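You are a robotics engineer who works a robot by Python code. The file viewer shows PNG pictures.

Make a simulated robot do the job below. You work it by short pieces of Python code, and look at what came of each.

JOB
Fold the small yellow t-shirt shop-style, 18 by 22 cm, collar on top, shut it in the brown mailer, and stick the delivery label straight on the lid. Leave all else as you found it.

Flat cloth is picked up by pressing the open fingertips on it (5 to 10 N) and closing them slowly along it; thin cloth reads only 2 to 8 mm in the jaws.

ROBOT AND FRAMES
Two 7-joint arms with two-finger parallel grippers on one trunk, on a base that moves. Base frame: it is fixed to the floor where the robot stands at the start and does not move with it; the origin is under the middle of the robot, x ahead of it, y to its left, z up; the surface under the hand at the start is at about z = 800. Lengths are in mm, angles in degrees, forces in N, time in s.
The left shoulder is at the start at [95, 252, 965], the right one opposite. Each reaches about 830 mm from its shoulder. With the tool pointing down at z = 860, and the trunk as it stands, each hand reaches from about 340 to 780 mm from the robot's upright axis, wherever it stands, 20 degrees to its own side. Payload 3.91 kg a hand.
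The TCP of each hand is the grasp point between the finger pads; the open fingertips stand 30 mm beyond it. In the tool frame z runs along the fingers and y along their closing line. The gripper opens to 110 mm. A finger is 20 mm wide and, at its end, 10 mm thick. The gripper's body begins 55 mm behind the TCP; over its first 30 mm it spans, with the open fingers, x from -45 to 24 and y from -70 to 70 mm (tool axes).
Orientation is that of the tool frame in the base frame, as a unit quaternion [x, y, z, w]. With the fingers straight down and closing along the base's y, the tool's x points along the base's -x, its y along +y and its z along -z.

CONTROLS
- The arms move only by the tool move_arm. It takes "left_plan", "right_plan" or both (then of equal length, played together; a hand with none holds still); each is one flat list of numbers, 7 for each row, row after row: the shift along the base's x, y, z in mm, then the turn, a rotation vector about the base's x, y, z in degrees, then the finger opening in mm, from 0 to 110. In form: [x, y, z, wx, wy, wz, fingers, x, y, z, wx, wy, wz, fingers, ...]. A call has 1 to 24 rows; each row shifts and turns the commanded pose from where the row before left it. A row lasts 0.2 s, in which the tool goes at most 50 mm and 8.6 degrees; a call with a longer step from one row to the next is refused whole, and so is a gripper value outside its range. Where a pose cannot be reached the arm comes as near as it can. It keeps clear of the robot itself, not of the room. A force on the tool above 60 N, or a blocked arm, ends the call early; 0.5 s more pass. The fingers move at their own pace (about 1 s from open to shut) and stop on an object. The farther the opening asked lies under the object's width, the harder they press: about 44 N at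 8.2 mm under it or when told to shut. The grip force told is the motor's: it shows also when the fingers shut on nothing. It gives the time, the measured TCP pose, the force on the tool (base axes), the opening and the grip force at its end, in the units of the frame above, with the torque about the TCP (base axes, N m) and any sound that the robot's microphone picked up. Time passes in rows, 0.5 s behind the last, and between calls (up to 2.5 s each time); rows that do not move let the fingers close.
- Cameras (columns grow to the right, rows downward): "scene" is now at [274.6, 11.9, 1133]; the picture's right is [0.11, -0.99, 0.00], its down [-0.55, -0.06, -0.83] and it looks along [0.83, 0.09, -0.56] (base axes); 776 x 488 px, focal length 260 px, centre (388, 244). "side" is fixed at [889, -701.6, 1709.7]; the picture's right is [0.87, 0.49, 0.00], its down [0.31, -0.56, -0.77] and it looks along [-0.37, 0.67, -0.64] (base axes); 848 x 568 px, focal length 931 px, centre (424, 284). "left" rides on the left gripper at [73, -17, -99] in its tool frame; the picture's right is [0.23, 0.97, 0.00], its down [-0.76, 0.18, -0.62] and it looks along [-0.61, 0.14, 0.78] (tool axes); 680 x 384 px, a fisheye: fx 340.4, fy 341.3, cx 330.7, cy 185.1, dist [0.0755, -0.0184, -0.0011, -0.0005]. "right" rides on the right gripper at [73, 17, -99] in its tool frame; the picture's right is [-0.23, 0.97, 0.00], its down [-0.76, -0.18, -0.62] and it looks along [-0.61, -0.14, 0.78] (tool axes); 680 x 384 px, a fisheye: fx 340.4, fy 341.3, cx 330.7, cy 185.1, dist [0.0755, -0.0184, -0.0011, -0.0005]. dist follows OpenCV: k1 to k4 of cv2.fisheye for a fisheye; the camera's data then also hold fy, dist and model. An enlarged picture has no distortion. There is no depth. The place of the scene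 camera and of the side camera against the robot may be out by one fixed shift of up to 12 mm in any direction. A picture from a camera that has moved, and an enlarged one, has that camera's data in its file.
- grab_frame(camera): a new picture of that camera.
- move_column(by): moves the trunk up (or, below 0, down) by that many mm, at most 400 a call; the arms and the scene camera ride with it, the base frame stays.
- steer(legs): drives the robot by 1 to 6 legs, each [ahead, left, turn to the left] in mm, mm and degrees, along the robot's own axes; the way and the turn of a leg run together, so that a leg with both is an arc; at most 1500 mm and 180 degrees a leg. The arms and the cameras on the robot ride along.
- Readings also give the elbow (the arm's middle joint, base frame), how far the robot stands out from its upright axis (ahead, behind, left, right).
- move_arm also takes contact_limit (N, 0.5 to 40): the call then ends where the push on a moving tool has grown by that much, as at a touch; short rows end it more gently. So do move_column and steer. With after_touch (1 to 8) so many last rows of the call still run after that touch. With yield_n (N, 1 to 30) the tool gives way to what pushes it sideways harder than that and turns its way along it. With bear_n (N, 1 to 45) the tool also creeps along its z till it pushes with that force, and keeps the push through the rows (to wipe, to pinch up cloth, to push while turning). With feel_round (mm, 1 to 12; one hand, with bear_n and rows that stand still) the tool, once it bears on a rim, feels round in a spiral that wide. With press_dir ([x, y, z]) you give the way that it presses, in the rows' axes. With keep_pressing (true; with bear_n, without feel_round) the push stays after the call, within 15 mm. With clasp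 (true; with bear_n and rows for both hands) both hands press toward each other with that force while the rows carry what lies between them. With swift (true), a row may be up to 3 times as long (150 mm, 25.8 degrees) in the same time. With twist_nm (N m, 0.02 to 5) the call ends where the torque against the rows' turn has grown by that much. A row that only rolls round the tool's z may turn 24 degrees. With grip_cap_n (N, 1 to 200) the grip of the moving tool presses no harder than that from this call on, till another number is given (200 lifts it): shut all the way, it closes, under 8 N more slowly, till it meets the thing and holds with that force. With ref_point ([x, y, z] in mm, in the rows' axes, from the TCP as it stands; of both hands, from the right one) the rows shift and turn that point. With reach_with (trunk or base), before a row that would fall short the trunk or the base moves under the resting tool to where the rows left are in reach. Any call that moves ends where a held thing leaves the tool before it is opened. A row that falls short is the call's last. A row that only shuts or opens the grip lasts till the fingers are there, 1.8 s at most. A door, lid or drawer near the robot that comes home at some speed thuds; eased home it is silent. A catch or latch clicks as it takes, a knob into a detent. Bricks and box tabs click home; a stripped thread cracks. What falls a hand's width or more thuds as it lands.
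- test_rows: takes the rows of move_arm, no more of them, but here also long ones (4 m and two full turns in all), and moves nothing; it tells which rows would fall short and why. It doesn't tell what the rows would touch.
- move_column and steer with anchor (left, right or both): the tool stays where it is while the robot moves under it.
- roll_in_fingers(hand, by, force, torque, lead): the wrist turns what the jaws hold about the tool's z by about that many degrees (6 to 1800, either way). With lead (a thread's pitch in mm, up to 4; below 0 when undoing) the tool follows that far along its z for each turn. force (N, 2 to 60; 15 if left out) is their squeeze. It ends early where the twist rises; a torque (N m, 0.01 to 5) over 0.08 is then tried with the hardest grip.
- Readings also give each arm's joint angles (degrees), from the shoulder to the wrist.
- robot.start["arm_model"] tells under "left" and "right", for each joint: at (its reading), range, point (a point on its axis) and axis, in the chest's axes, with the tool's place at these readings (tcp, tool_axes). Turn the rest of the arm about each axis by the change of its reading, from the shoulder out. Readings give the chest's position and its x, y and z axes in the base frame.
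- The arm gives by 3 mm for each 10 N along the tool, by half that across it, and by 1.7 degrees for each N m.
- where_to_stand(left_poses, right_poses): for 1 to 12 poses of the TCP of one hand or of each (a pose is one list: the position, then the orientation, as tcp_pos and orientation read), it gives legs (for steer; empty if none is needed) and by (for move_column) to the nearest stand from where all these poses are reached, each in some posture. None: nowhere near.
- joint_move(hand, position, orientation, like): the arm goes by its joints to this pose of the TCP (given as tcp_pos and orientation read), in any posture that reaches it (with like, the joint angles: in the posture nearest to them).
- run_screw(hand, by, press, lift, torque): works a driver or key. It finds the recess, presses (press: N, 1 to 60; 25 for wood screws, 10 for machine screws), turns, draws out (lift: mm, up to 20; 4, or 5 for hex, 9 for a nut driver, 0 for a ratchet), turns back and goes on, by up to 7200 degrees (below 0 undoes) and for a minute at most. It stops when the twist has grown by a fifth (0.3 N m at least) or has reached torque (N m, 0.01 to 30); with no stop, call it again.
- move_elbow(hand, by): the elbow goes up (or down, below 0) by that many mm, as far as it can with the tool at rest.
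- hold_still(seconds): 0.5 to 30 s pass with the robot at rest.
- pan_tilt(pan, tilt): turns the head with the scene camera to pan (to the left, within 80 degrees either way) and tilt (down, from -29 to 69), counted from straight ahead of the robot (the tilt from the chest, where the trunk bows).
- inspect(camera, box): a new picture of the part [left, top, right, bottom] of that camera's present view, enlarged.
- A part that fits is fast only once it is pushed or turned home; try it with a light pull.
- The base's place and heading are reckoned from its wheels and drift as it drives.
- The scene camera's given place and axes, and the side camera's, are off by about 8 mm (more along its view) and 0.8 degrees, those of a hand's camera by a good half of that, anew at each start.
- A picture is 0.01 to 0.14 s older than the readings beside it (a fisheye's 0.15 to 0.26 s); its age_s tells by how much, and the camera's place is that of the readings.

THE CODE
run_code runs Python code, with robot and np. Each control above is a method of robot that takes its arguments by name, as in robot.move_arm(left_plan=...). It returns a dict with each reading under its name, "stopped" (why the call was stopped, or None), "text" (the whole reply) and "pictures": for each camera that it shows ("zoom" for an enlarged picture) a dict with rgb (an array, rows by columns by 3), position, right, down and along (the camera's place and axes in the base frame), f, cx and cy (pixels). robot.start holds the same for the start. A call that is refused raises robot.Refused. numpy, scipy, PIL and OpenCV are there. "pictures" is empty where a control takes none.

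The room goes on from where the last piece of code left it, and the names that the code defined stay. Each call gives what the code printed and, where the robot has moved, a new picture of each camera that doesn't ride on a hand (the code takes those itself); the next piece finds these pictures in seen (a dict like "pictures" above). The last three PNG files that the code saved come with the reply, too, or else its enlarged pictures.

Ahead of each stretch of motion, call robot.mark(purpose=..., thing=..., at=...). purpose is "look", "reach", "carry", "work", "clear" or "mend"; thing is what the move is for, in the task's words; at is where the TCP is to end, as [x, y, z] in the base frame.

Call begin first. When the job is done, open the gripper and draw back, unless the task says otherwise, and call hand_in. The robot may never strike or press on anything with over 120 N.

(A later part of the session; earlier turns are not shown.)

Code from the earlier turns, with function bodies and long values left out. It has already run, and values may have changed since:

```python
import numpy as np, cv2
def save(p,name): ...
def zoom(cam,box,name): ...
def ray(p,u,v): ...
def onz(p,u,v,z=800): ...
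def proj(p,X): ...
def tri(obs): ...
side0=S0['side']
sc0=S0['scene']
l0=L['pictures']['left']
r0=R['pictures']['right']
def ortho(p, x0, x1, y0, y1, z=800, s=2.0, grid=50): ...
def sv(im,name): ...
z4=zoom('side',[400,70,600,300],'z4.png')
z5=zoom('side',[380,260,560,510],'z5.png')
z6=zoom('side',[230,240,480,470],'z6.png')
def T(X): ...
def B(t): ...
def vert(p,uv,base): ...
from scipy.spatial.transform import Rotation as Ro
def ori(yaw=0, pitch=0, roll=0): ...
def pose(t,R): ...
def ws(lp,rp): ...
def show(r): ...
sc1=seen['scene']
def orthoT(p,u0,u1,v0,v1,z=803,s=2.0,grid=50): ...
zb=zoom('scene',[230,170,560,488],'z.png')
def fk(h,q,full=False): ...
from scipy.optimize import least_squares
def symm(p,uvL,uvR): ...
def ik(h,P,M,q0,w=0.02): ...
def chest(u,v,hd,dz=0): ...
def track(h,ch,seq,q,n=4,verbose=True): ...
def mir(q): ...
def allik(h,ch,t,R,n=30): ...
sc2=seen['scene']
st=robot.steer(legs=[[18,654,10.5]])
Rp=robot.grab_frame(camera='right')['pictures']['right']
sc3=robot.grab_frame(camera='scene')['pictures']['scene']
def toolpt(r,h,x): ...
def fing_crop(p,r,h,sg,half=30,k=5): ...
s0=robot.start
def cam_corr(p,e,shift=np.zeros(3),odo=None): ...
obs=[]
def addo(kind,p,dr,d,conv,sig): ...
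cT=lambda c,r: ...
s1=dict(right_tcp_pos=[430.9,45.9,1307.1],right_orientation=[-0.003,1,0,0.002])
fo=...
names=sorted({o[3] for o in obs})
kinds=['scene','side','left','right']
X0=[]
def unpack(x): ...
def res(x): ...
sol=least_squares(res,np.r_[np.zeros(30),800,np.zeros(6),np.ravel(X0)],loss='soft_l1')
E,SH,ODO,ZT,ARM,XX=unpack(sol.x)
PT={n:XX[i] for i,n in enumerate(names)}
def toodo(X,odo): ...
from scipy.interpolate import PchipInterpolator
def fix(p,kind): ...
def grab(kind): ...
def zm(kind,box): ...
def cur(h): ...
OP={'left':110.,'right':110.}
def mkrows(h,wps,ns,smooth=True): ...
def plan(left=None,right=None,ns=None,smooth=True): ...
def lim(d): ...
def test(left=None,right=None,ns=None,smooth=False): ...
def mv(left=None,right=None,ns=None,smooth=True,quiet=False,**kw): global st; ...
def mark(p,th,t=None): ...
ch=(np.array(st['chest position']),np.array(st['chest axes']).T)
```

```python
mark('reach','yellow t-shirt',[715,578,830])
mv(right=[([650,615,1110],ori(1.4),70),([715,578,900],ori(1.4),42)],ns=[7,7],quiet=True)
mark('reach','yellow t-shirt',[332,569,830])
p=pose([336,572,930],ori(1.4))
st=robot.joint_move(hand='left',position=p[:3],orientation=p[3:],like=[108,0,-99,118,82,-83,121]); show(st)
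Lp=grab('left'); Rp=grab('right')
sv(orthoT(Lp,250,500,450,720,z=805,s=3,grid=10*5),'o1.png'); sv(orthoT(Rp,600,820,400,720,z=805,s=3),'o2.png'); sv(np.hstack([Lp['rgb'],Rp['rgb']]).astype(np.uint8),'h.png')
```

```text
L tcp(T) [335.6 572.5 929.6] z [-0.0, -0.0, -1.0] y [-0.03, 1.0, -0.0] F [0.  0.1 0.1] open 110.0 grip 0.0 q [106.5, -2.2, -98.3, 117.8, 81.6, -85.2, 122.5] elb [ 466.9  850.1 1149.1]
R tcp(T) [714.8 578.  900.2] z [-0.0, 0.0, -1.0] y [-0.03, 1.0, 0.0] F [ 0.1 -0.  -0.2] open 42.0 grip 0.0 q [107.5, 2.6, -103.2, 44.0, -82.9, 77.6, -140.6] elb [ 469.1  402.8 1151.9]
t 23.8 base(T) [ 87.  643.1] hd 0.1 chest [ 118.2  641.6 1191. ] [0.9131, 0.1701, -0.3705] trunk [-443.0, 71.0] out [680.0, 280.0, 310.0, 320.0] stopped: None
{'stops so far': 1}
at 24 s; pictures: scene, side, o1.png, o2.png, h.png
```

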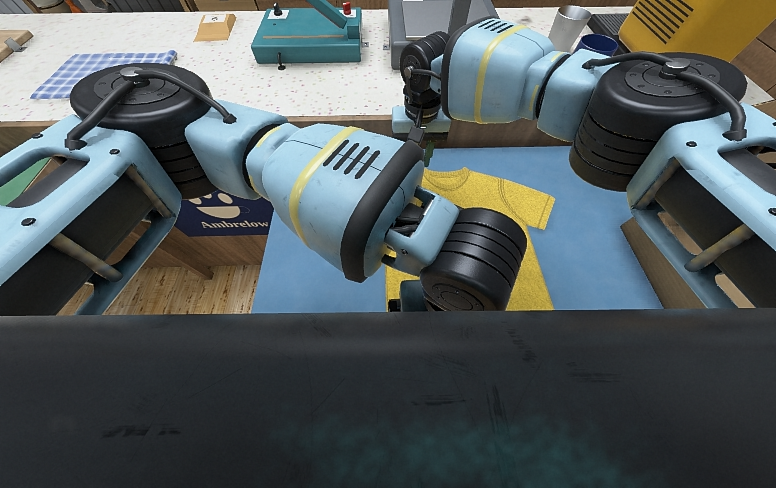

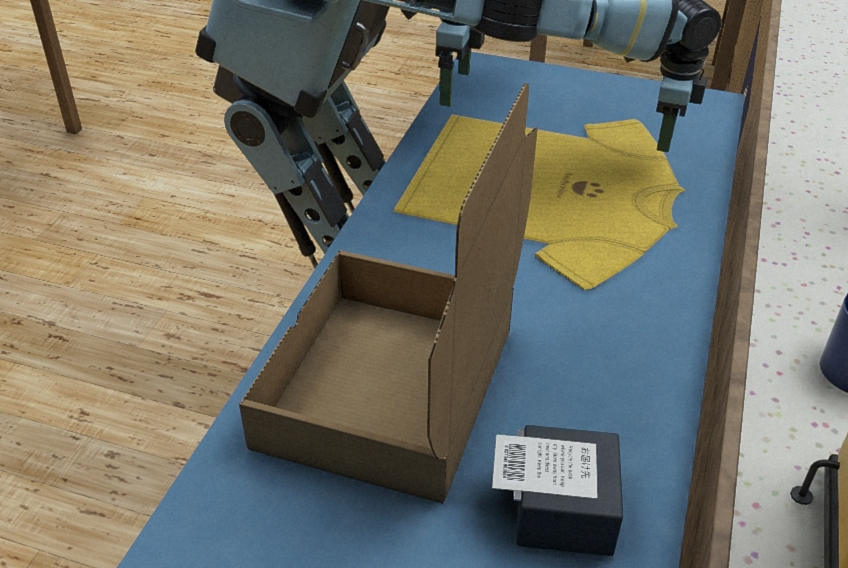

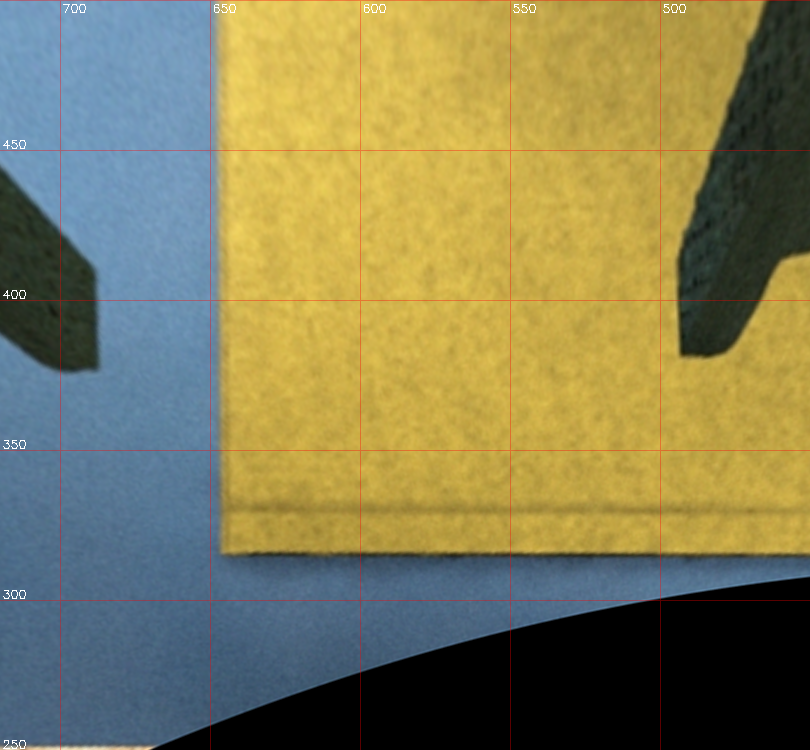

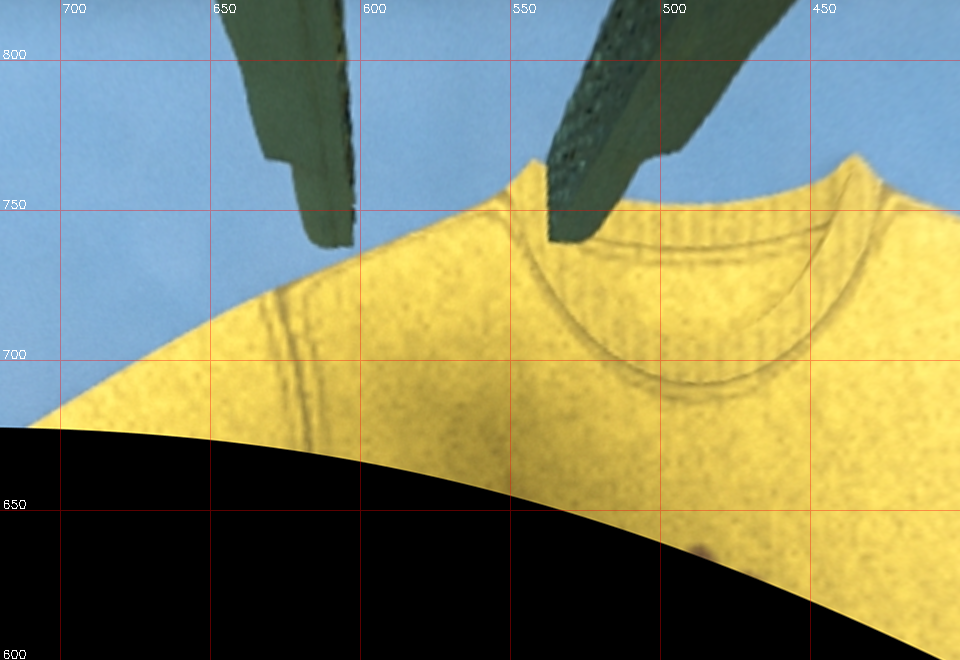

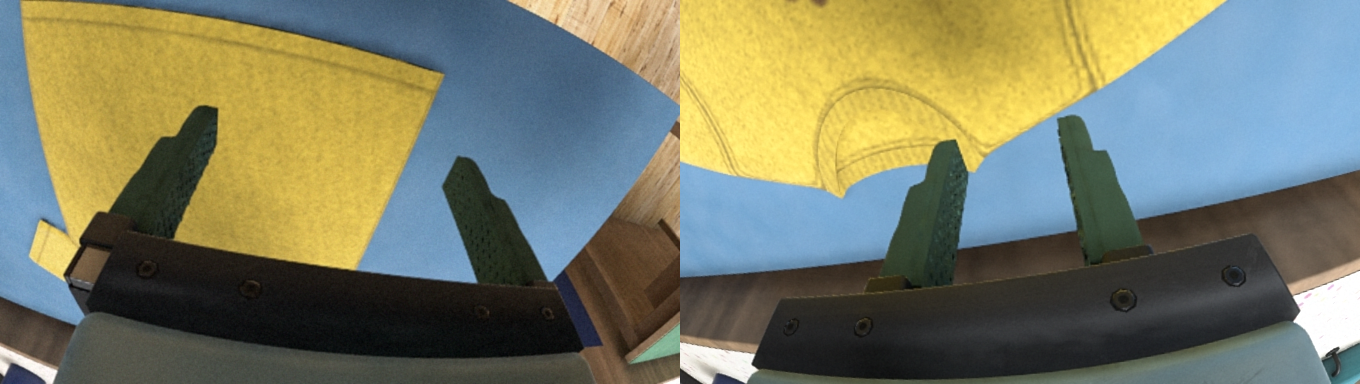

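```python
mv(left=[([332,571,870],ori(1.4),46),([332,571,838],None,42)],right=[([718,578,862],ori(1.4),42),([718,578,838],None,42)],ns=[4,3])
def still(hands,ops,**kw):
    global st
    st=robot.move_arm(**{h+'_plan':[float(x) for o in ops for x in [0,0,0,0,0,0,o]] for h in hands},**kw)
    for h in hands: OP[h]=float(ops[-1])
    show(st); return st
still(['left','right'],[42]*5+[38,34,30,26,22,18,14,10,5,0,0],bear_n=8)
Lp=grab('left'); Rp=grab('right'); sv(np.hstack([Lp['rgb'],Rp['rgb']]).astype(np.uint8),'h.png')
save(zm('side',[380,60,720,310]),'z.png')
```

```text
L tcp(T) [332.4 570.5 838.3] z [-0.0, -0.0, -1.0] y [-0.02, 1.0, -0.0] F [0.  0.1 0. ] open 41.5 grip 0.1 q [98.2, -3.3, -109.0, 111.9, 70.5, -78.5, 120.7] elb [ 455.7  845.  1098. ]
R tcp(T) [717.7 578.  838.1] z [0.0, -0.0, -1.0] y [-0.03, 1.0, -0.0] F [ 0.  -0.4  0.2] open 42.0 grip 0.1 q [100.6, -2.4, -104.4, 32.7, -84.7, 73.2, -145.8] elb [ 459.3  432.2 1114.1]
t 25.7 base(T) [ 87.  643.1] hd 0.1 chest [ 117.9  641.6 1192.1] [0.9139, 0.1702, -0.3685] trunk [-443.0, 71.0] out [680.0, 280.0, 310.0, 310.0] stopped: None
{"left joints allow a turn about the tool's z of": [300.0, -70.0], "right joints allow a turn about the tool's z of": [320.0, -20.0], 'stops so far': 1}
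L tcp(T) [331.7 570.6 833.8] z [0.0, 0.0, -1.0] y [-0.02, 1.0, 0.0] F [0.2 0.3 7.9] open 3.1 grip 43.7 q [97.6, -3.5, -109.4, 111.5, 69.8, -78.7, 121.0] elb [ 455.5  844.  1095. ]
R tcp(T) [718.1 578.8 836.5] z [0.0, -0.0, -1.0] y [-0.02, 1.0, -0.0] F [-0.4 -0.   7. ] open 3.4 grip 44.5 q [100.2, -3.2, -104.2, 31.0, -84.7, 73.3, -146.5] elb [ 458.9  436.4 1112. ]
t 31.1 base(T) [ 87.  643.1] hd 0.1 chest [ 117.   641.8 1192. ] [0.9142, 0.1702, -0.3679] trunk [-443.0, 71.0] out [680.0, 280.0, 310.0, 310.0] stopped: None
{'left_mean force': [0.49, 0.47, 7.35], 'right_mean force': [-0.66, -0.8, 7.63], "left joints allow a turn about the tool's z of": [300.0, -70.0], "right joints allow a turn about the tool's z of": [320.0, -20.0], 'stops so far': 1}
at 31 s; pictures: scene, side, h.png, z.png
```

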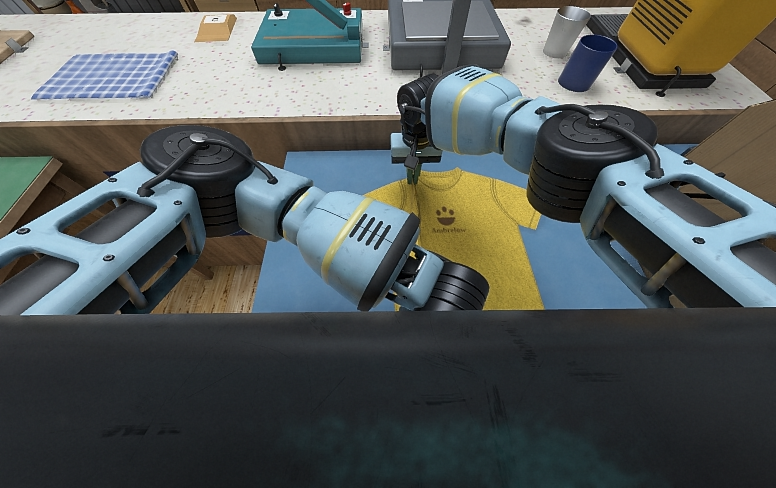

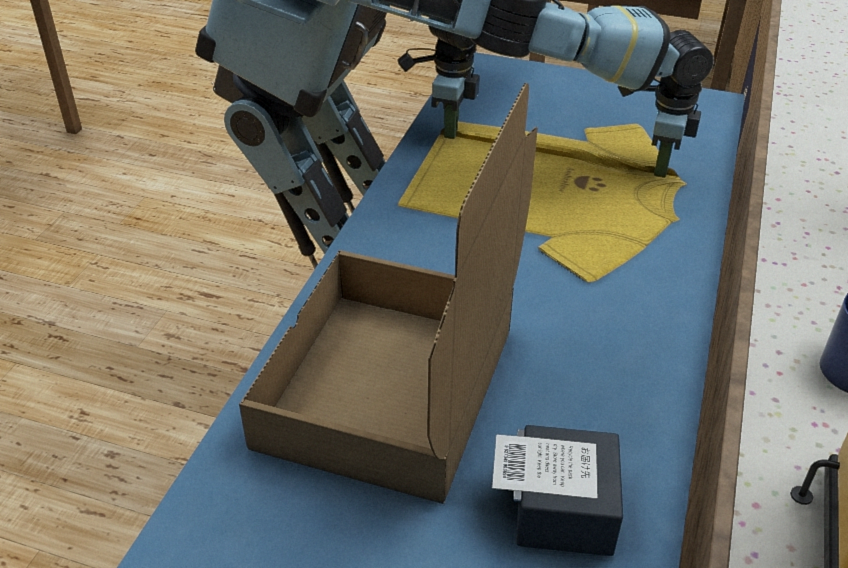

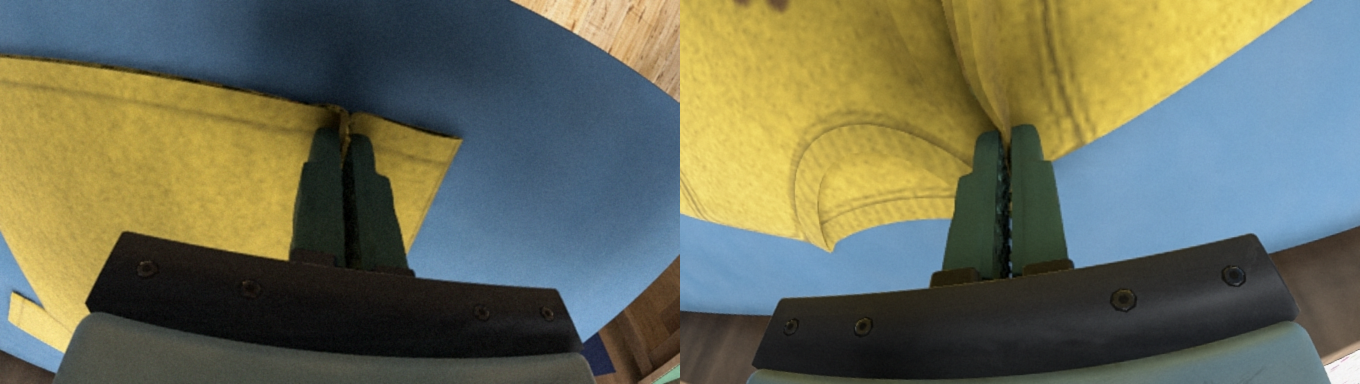

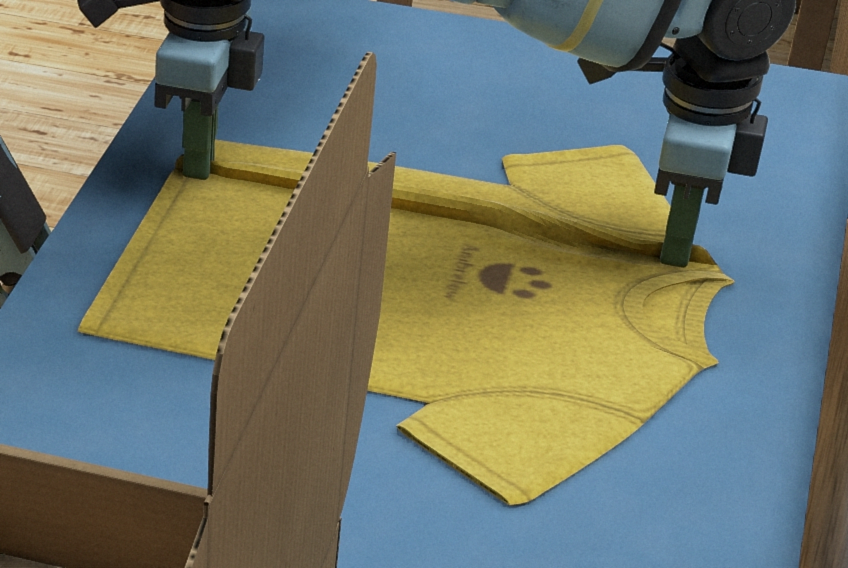

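```python
save(zm('left',[290,80,410,160]),'z.png')
# half span between the pinches
HS=np.linalg.norm(cur('right')[0][:2]-cur('left')[0][:2])/2; print(HS)
def pair(c,ang,tip_z,pitch=0,op=0,hs=None):
    # c: middle of the line between the fingertips (u,v); ang: yaw of the pair; pitch: lean about the held line
    hs=hs or HS; a=np.radians(ang); d=np.array([np.cos(a),np.sin(a),0]); out=[]
    R=Ro.from_rotvec(B(d)*np.radians(pitch))*ori(ang)
    z=T(R.apply([0,0,1]))
    for s in(-1,1): out.append((np.array([c[0],c[1],tip_z])+s*hs*d-30*z,R,op))
    return out
W=[pair((524,572),1.2,900),pair((530,575),-10,1030),pair((580,600),-45,1150),pair((680,620),-80,1175,10),pair((735,620),-90,1170,20)]
W2=[pair((700,620),-90,1110,22),pair((560,620),-90,970,25),pair((430,620),-90,850,20),pair((400,620),-90,815,15)]
for w in W+W2: print(w[0][0],w[1][0],T(w[0][1].apply([0,0,1])))
r=test(left=[w[0] for w in W+W2],right=[w[1] for w in W+W2])
```

```text
193.21467982531766
[330.8 568.  930. ] [717.2 576.  930. ] [ 0.  0. -1.]
[ 339.7  608.6 1060. ] [ 720.3  541.4 1060. ] [ 0.  0. -1.]
[ 443.4  736.6 1180. ] [ 716.6  463.4 1180. ] [ 0.  0. -1.]
[ 641.3  809.4 1204.5] [ 708.4  428.8 1204.5] [ 0.2  0.  -1. ]
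[ 724.7  813.2 1198.2] [ 724.7  426.8 1198.2] [ 0.3  0.  -0.9]
[ 688.8  813.2 1137.8] [ 688.8  426.8 1137.8] [ 0.4 -0.  -0.9]
[547.3 813.2 997.2] [547.3 426.8 997.2] [ 0.4  0.  -0.9]
[419.7 813.2 878.2] [419.7 426.8 878.2] [ 0.3  0.  -0.9]
[392.2 813.2 844. ] [392.2 426.8 844. ] [ 0.3 -0.  -1. ]
every row is in reach
at 31 s; pictures: scene, side, z.png
```

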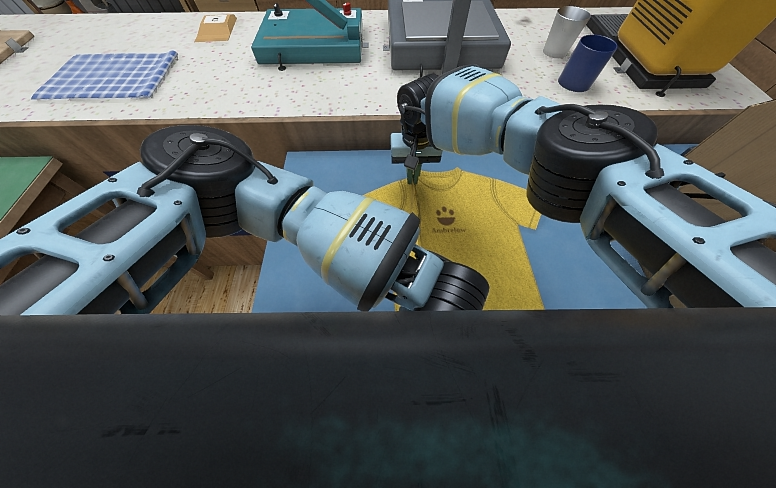

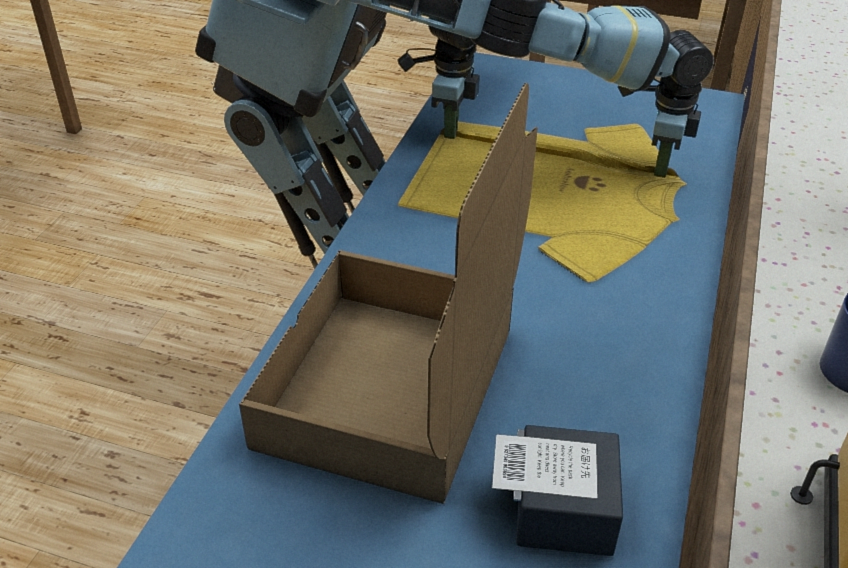

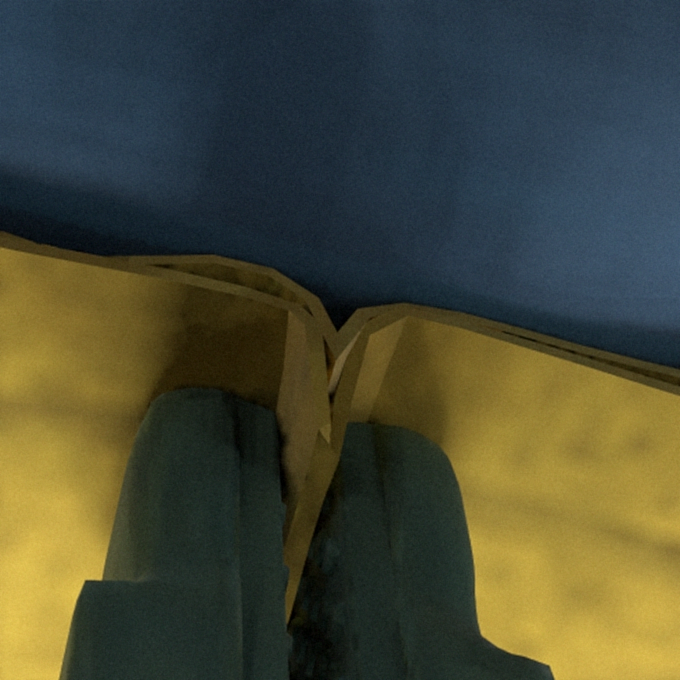

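```python
def pairpath(keys,ns,hs=None,op=0):
    k=np.r_[0,np.cumsum(ns)]; K=PchipInterpolator(k,np.array(keys,float))(np.arange(1,k[-1]+1))
    W=[pair((a[0],a[1]),a[2],a[3],a[4],op,hs) for a in K]
    return [w[0] for w in W],[w[1] for w in W],[1]*len(W)
mark('work','yellow t-shirt: turn over and fold first side',[392,427,844])
l,r_,ns=pairpath([(525,574.7,1.2,805,0),(525,572,1.2,840,0),(527,565,-1,950,0)],[3,5])
mv(l,r_,ns,smooth=False)
Lp=grab('left'); Rp=grab('right'); sv(np.hstack([Lp['rgb'],Rp['rgb']]).astype(np.uint8),'h.png')
save(zm('side',[360,0,740,310]),'z.png')
```

```text
L tcp(T) [333.9 567.8 976.9] z [0.0, 0.0, -1.0] y [0.02, 1.0, 0.0] F [ 0.5  0.  -0.2] open 3.1 grip 43.8 q [109.9, -2.9, -92.1, 118.1, 87.6, -89.1, 120.2] elb [ 467.2  846.  1173.1]
R tcp(T) [719.7 560.9 975.9] z [-0.0, 0.0, -1.0] y [0.01, 1.0, 0.0] F [-0.5 -0.3 -0.5] open 3.4 grip 43.8 q [113.9, 6.1, -100.3, 47.8, -81.3, 84.2, -138.5] elb [ 470.2  382.2 1193. ]
t 33.2 base(T) [ 86.9 643.1] hd 0.1 chest [ 117.8  641.5 1192.1] [0.914, 0.1703, -0.3682] trunk [-443.0, 71.0] out [690.0, 280.0, 310.0, 340.0] stopped: None
{"left joints allow a turn about the tool's z of": [290.0, -50.0], "right joints allow a turn about the tool's z of": [310.0, -30.0], 'stops so far': 1}
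at 34 s; pictures: scene, side, h.png, z.png
```

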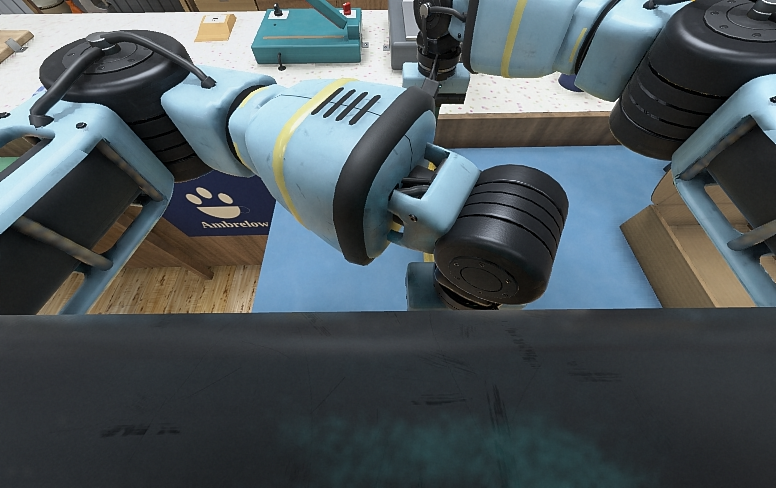

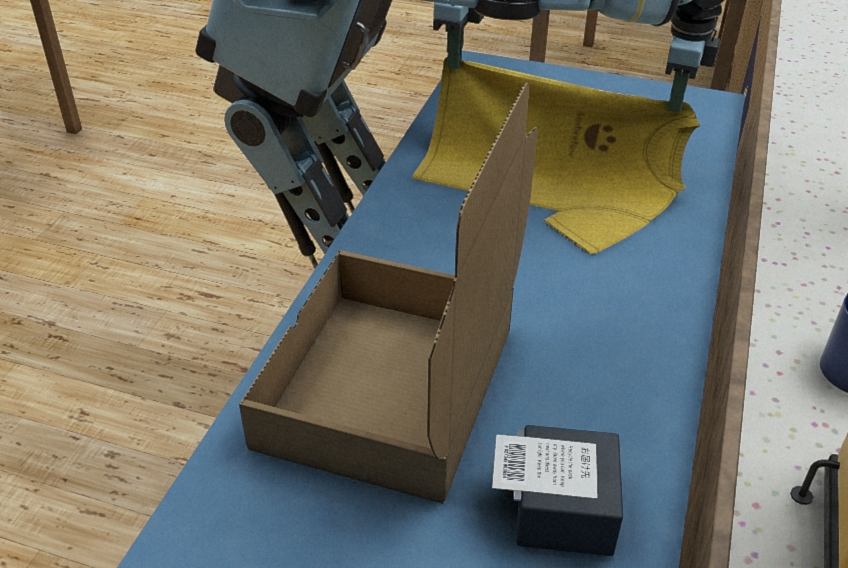

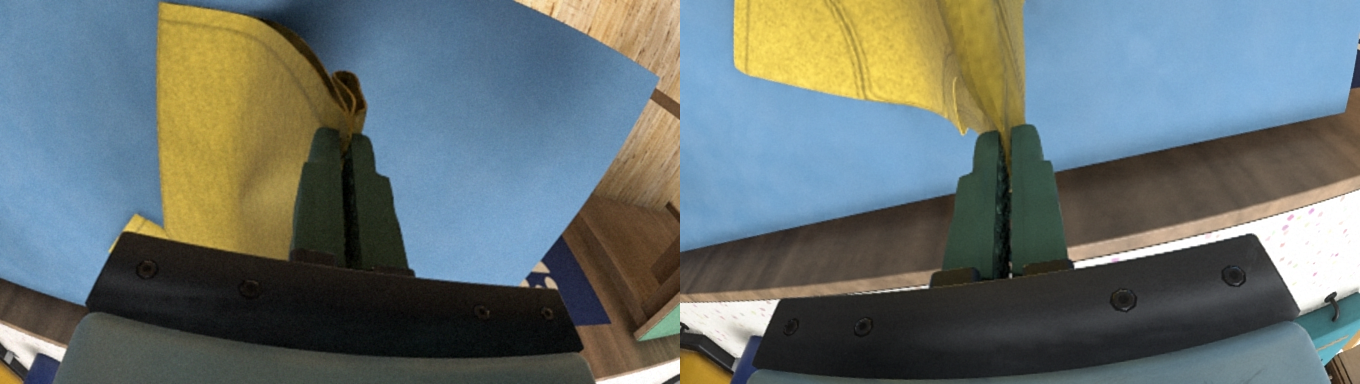

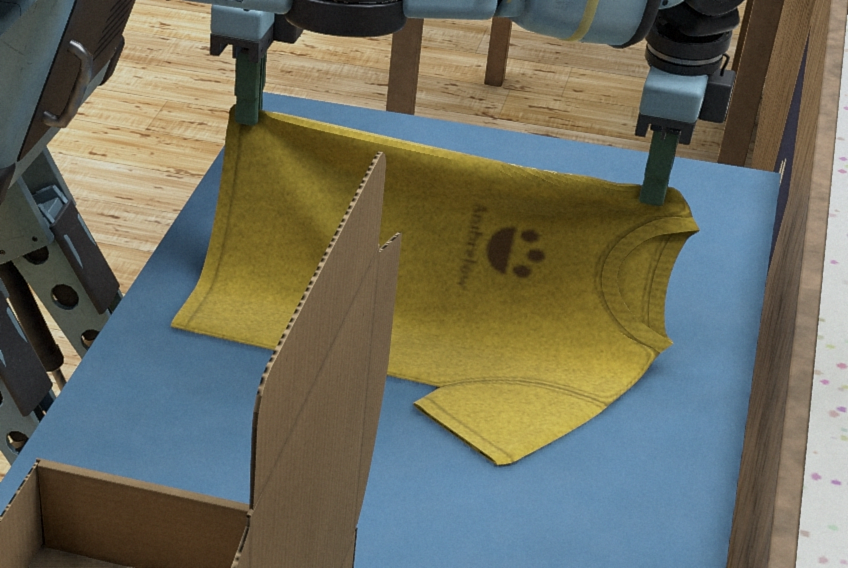

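```python
l,r_,ns=pairpath([(527,565,-1,950,0),(538,572,-12,1060,0),(585,598,-45,1150,3),(680,618,-80,1168,12),(735,620,-90,1160,20)],[4,6,7,5])
mv(l,r_,ns,smooth=False)
Lp=grab('left'); Rp=grab('right'); sv(np.hstack([Lp['rgb'],Rp['rgb']]).astype(np.uint8),'h.png')
save(zm('side',[460,0,800,240]),'z.png')
```

```text
L tcp(T) [ 725.6  813.4 1188. ] z [0.34, 0.0, -0.94] y [0.94, -0.0, 0.34] F [-0.2 -1.5  0.4] open 3.1 grip 43.9 q [130.4, 25.1, -89.2, 69.3, 89.0, -90.2, -45.8] elb [ 434.6 1006.7 1286.1]
R tcp(T) [ 725.1  426.9 1187.4] z [0.34, -0.0, -0.94] y [0.94, -0.0, 0.34] F [ 0.2  1.5 -0.3] open 3.4 grip 44.1 q [136.8, 29.4, -100.7, 71.0, -83.1, 83.9, -49.2] elb [ 413.7  250.5 1308. ]
t 38.5 base(T) [ 87.  643.1] hd 0.1 chest [ 118.3  641.5 1191.6] [0.9136, 0.1702, -0.3693] trunk [-443.0, 71.0] out [680.0, 280.0, 440.0, 470.0] stopped: None
{"left joints allow a turn about the tool's z of": [120.0, -220.0], "right joints allow a turn about the tool's z of": [220.0, -120.0], 'stops so far': 1}
at 39 s; pictures: scene, side, h.png, z.png
```

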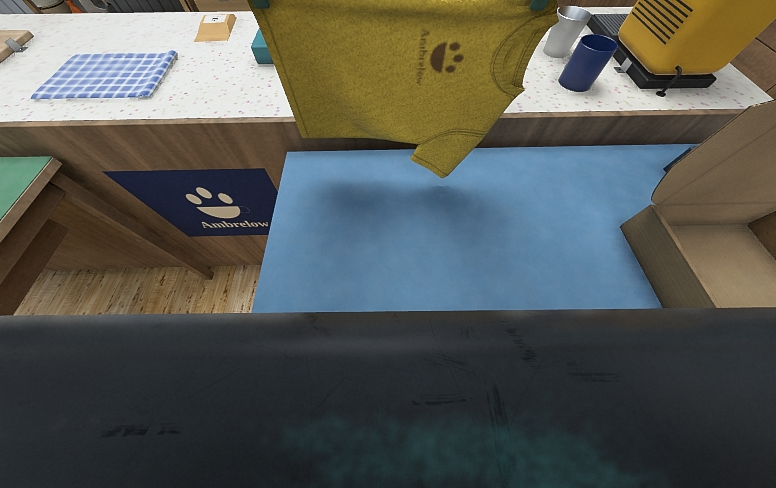

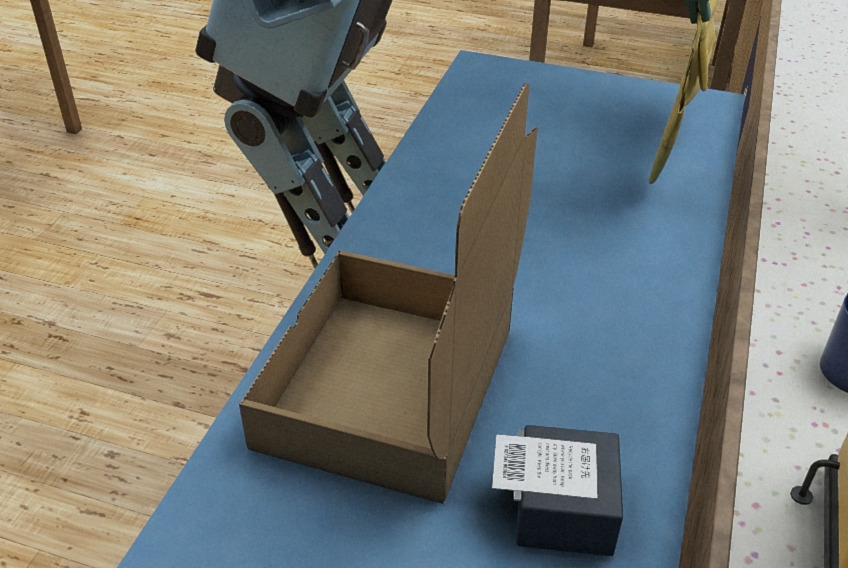

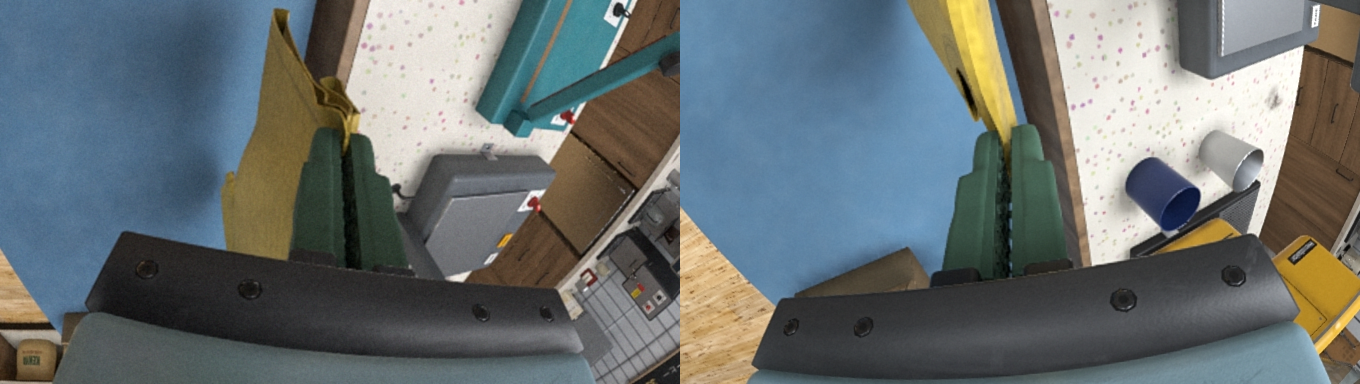

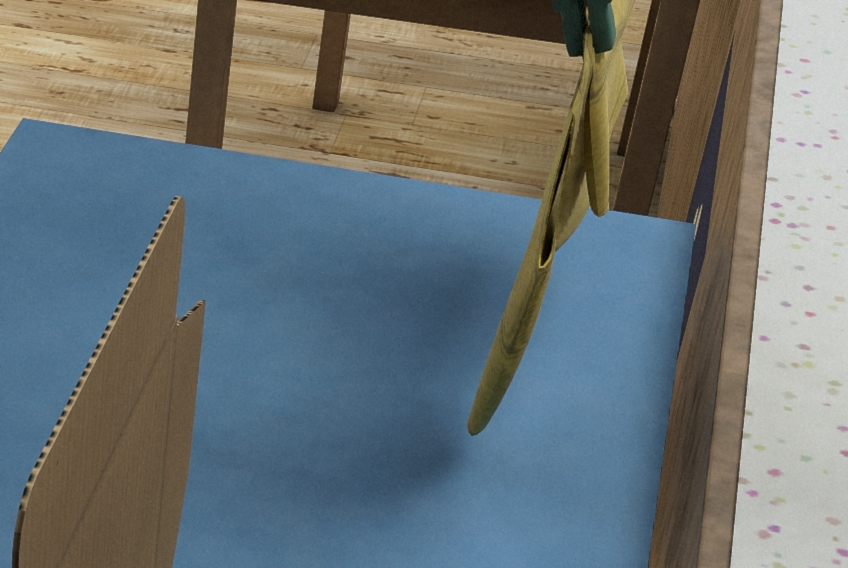

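```python
l,r_,ns=pairpath([(735,620,-90,1160,20),(728,620,-90,1134,20),(690,620,-90,1110,21),(600,620,-90,1020,24)],[2,3,6])
mv(l,r_,ns,smooth=False)
save(zm('side',[460,0,800,240]),'z.png')
```

```text
L tcp(T) [ 587.2  813.2 1047.2] z [0.4, -0.0, -0.91] y [0.91, 0.0, 0.4] F [-0.2 -1.4 -0.2] open 3.1 grip 44.1 q [120.0, 43.6, -93.0, 117.6, 73.5, -83.3, -14.4] elb [ 397.2 1100.4 1220.2]
R tcp(T) [ 588.1  426.7 1047.9] z [0.4, 0.0, -0.92] y [0.92, -0.0, 0.4] F [ 0.2  1.1 -0.5] open 3.4 grip 44.0 q [133.5, 48.5, -109.2, 118.6, -101.4, 72.4, -17.9] elb [ 363.6  158.1 1263.9]
t 43.7 base(T) [ 87.  643.1] hd 0.1 chest [ 118.3  641.6 1191.1] [0.913, 0.1701, -0.3708] trunk [-443.0, 71.0] out [530.0, 280.0, 530.0, 560.0] stopped: None
{"left joints allow a turn about the tool's z of": [160.0, -190.0], "right joints allow a turn about the tool's z of": [190.0, -150.0], 'stops so far': 1}
at 44 s; pictures: scene, side, z.png
```

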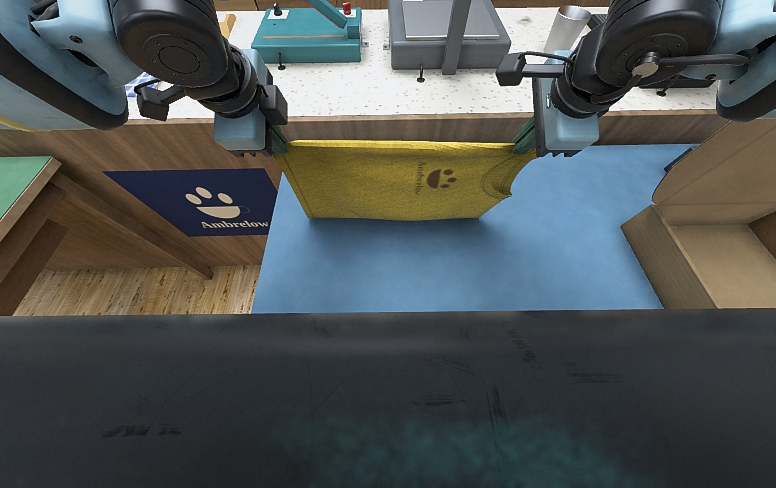

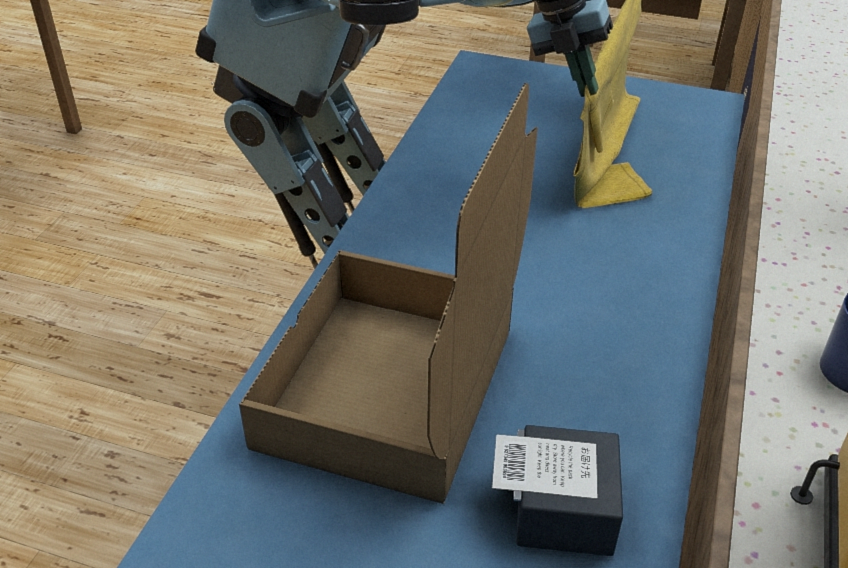

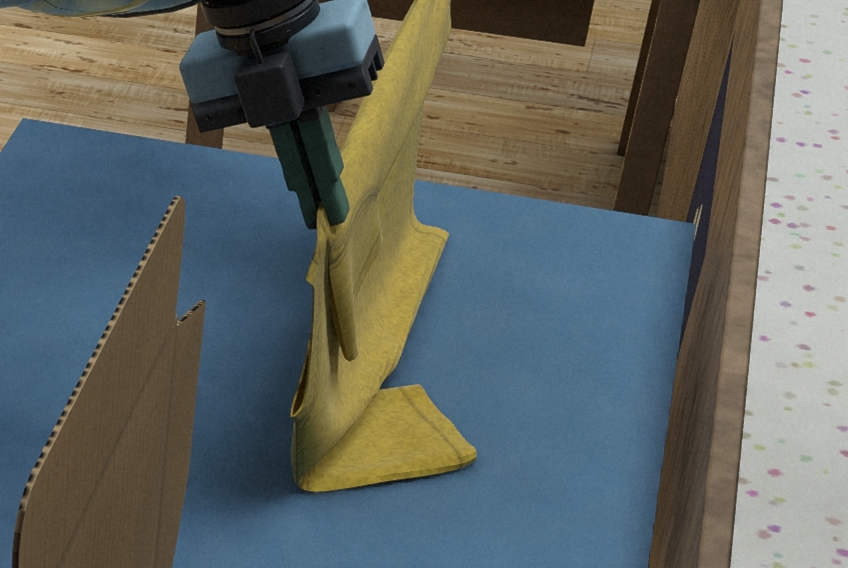

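```python
l,r_,ns=pairpath([(600,620,-90,1020,24),(500,620,-90,926,25),(420,620,-90,852,25),(377,620,-90,815,25)],[6,5,4])
t=test(l,r_)
if 'every row' in t['text']:
    mv(l,r_,ns,smooth=False)
    Lp=grab('left'); Rp=grab('right'); sv(np.hstack([Lp['rgb'],Rp['rgb']]).astype(np.uint8),'h.png')
    save(zm('side',[380,40,720,280]),'z.png')
    sv(orthoT(zm('scene',[240,130,600,330]),330,800,320,900,z=806,s=1.6),'o1.png')
```

```text
left hand would fall short: row 10, 11, 12, 13, 14, 15 (row 10: joint 4 at its end (1 is at the shoulder); short by 20.0 mm and 0.0 degrees; the last pose is in reach with the trunk moved by 50.0 mm; with reach_with the robot looks for a place from which the rows are in reach)
right hand would fall short: row 9, 10, 11, 12, 13, 14, 15 (row 9: joint 4 at its end (1 is at the shoulder); short by 23.0 mm and 0.0 degrees; the last pose is in reach with the trunk moved by 50.0 mm; with reach_with the robot looks for a place from which the rows are in reach)
at 45 s; pictures: scene, side
```

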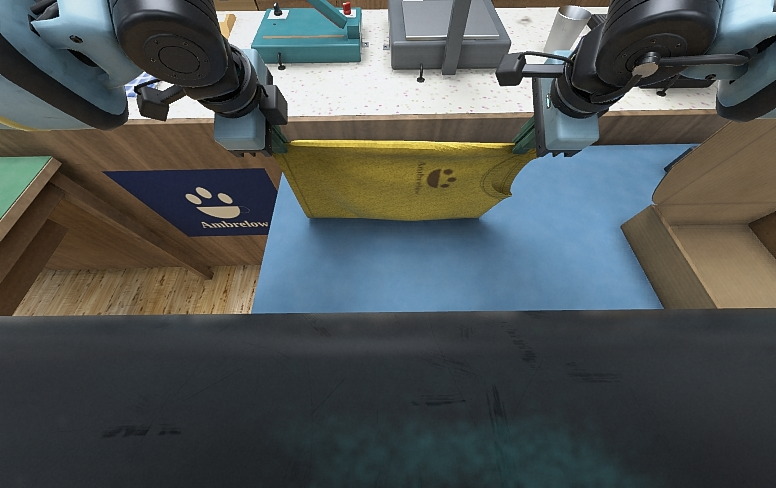

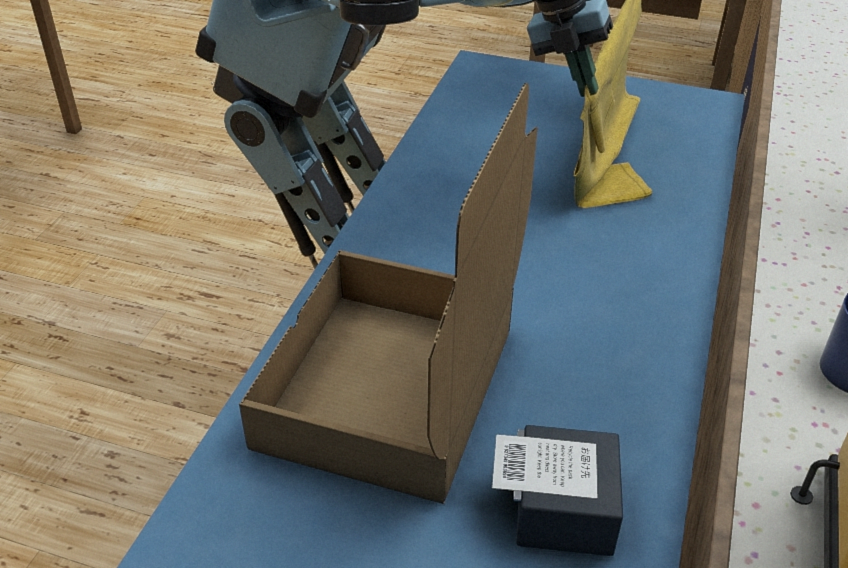

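```python
for pe in (16,13,10,7):
    l,r_,ns=pairpath([(600,620,-90,1020,24),(500,620,-90,926,22),(420,620,-90,852,pe+2),(378,620,-90,814,pe)],[6,5,4])
    t=test(l,r_)
    if 'every row' in t['text']:
        mv(l,r_,ns,smooth=False)
        Lp=grab('left'); Rp=grab('right'); sv(np.hstack([Lp['rgb'],Rp['rgb']]).astype(np.uint8),'h.png')
        save(zm('side',[380,40,720,280]),'z.png')
        sv(orthoT(zm('scene',[240,130,600,330]),330,800,320,900,z=806,s=1.6),'o1.png')
        break
print(pe)
```

```text
left hand would fall short: row 14 (row 14: joint 4 at its end (1 is at the shoulder); short by 14.0 mm and 0.0 degrees; the last pose is in reach with the trunk moved by 50.0 mm; with reach_with the robot looks for a place from which the rows are in reach)
right hand would fall short: row 11, 12, 13, 15 (row 11: joint 4 at its end (1 is at the shoulder); short by 19.0 mm and 1.0 degrees; the last pose is in reach with the trunk moved by 50.0 mm; with reach_with the robot looks for a place from which the rows are in reach)
right hand would fall short: row 13, 15 (row 13: joint 4 at its end (1 is at the shoulder); short by 15.0 mm and 0.0 degrees; the last pose is in reach with the trunk moved by 50.0 mm; with reach_with the robot looks for a place from which the rows are in reach)
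every row is in reach
L tcp(T) [372.5 813.2 843.3] z [0.18, 0.01, -0.98] y [0.98, -0.0, 0.18] F [ 0.1 -1.2  0.3] open 3.1 grip 43.9 q [95.3, 45.3, -111.9, 142.0, 45.9, -82.4, 13.7] elb [ 378.7 1110.1 1102.1]
R tcp(T) [372.4 426.6 843.7] z [0.19, 0.0, -0.98] y [0.98, 0.0, 0.19] F [ 0.4  0.9 -0.1] open 3.4 grip 44.6 q [106.7, 52.2, -125.3, 144.1, -136.2, 72.7, 12.1] elb [ 356.5  141.2 1147.1]
t 48.8 base(T) [ 87.  643.1] hd 0.1 chest [ 118.1  641.5 1191.6] [0.9134, 0.1702, -0.3698] trunk [-443.0, 71.0] out [360.0, 280.0, 540.0, 580.0] stopped: None
{"left joints allow a turn about the tool's z of": [210.0, -200.0], "right joints allow a turn about the tool's z of": [180.0, -200.0], 'stops so far': 1}
10
at 49 s; pictures: scene, side, h.png, z.png, o1.png
```

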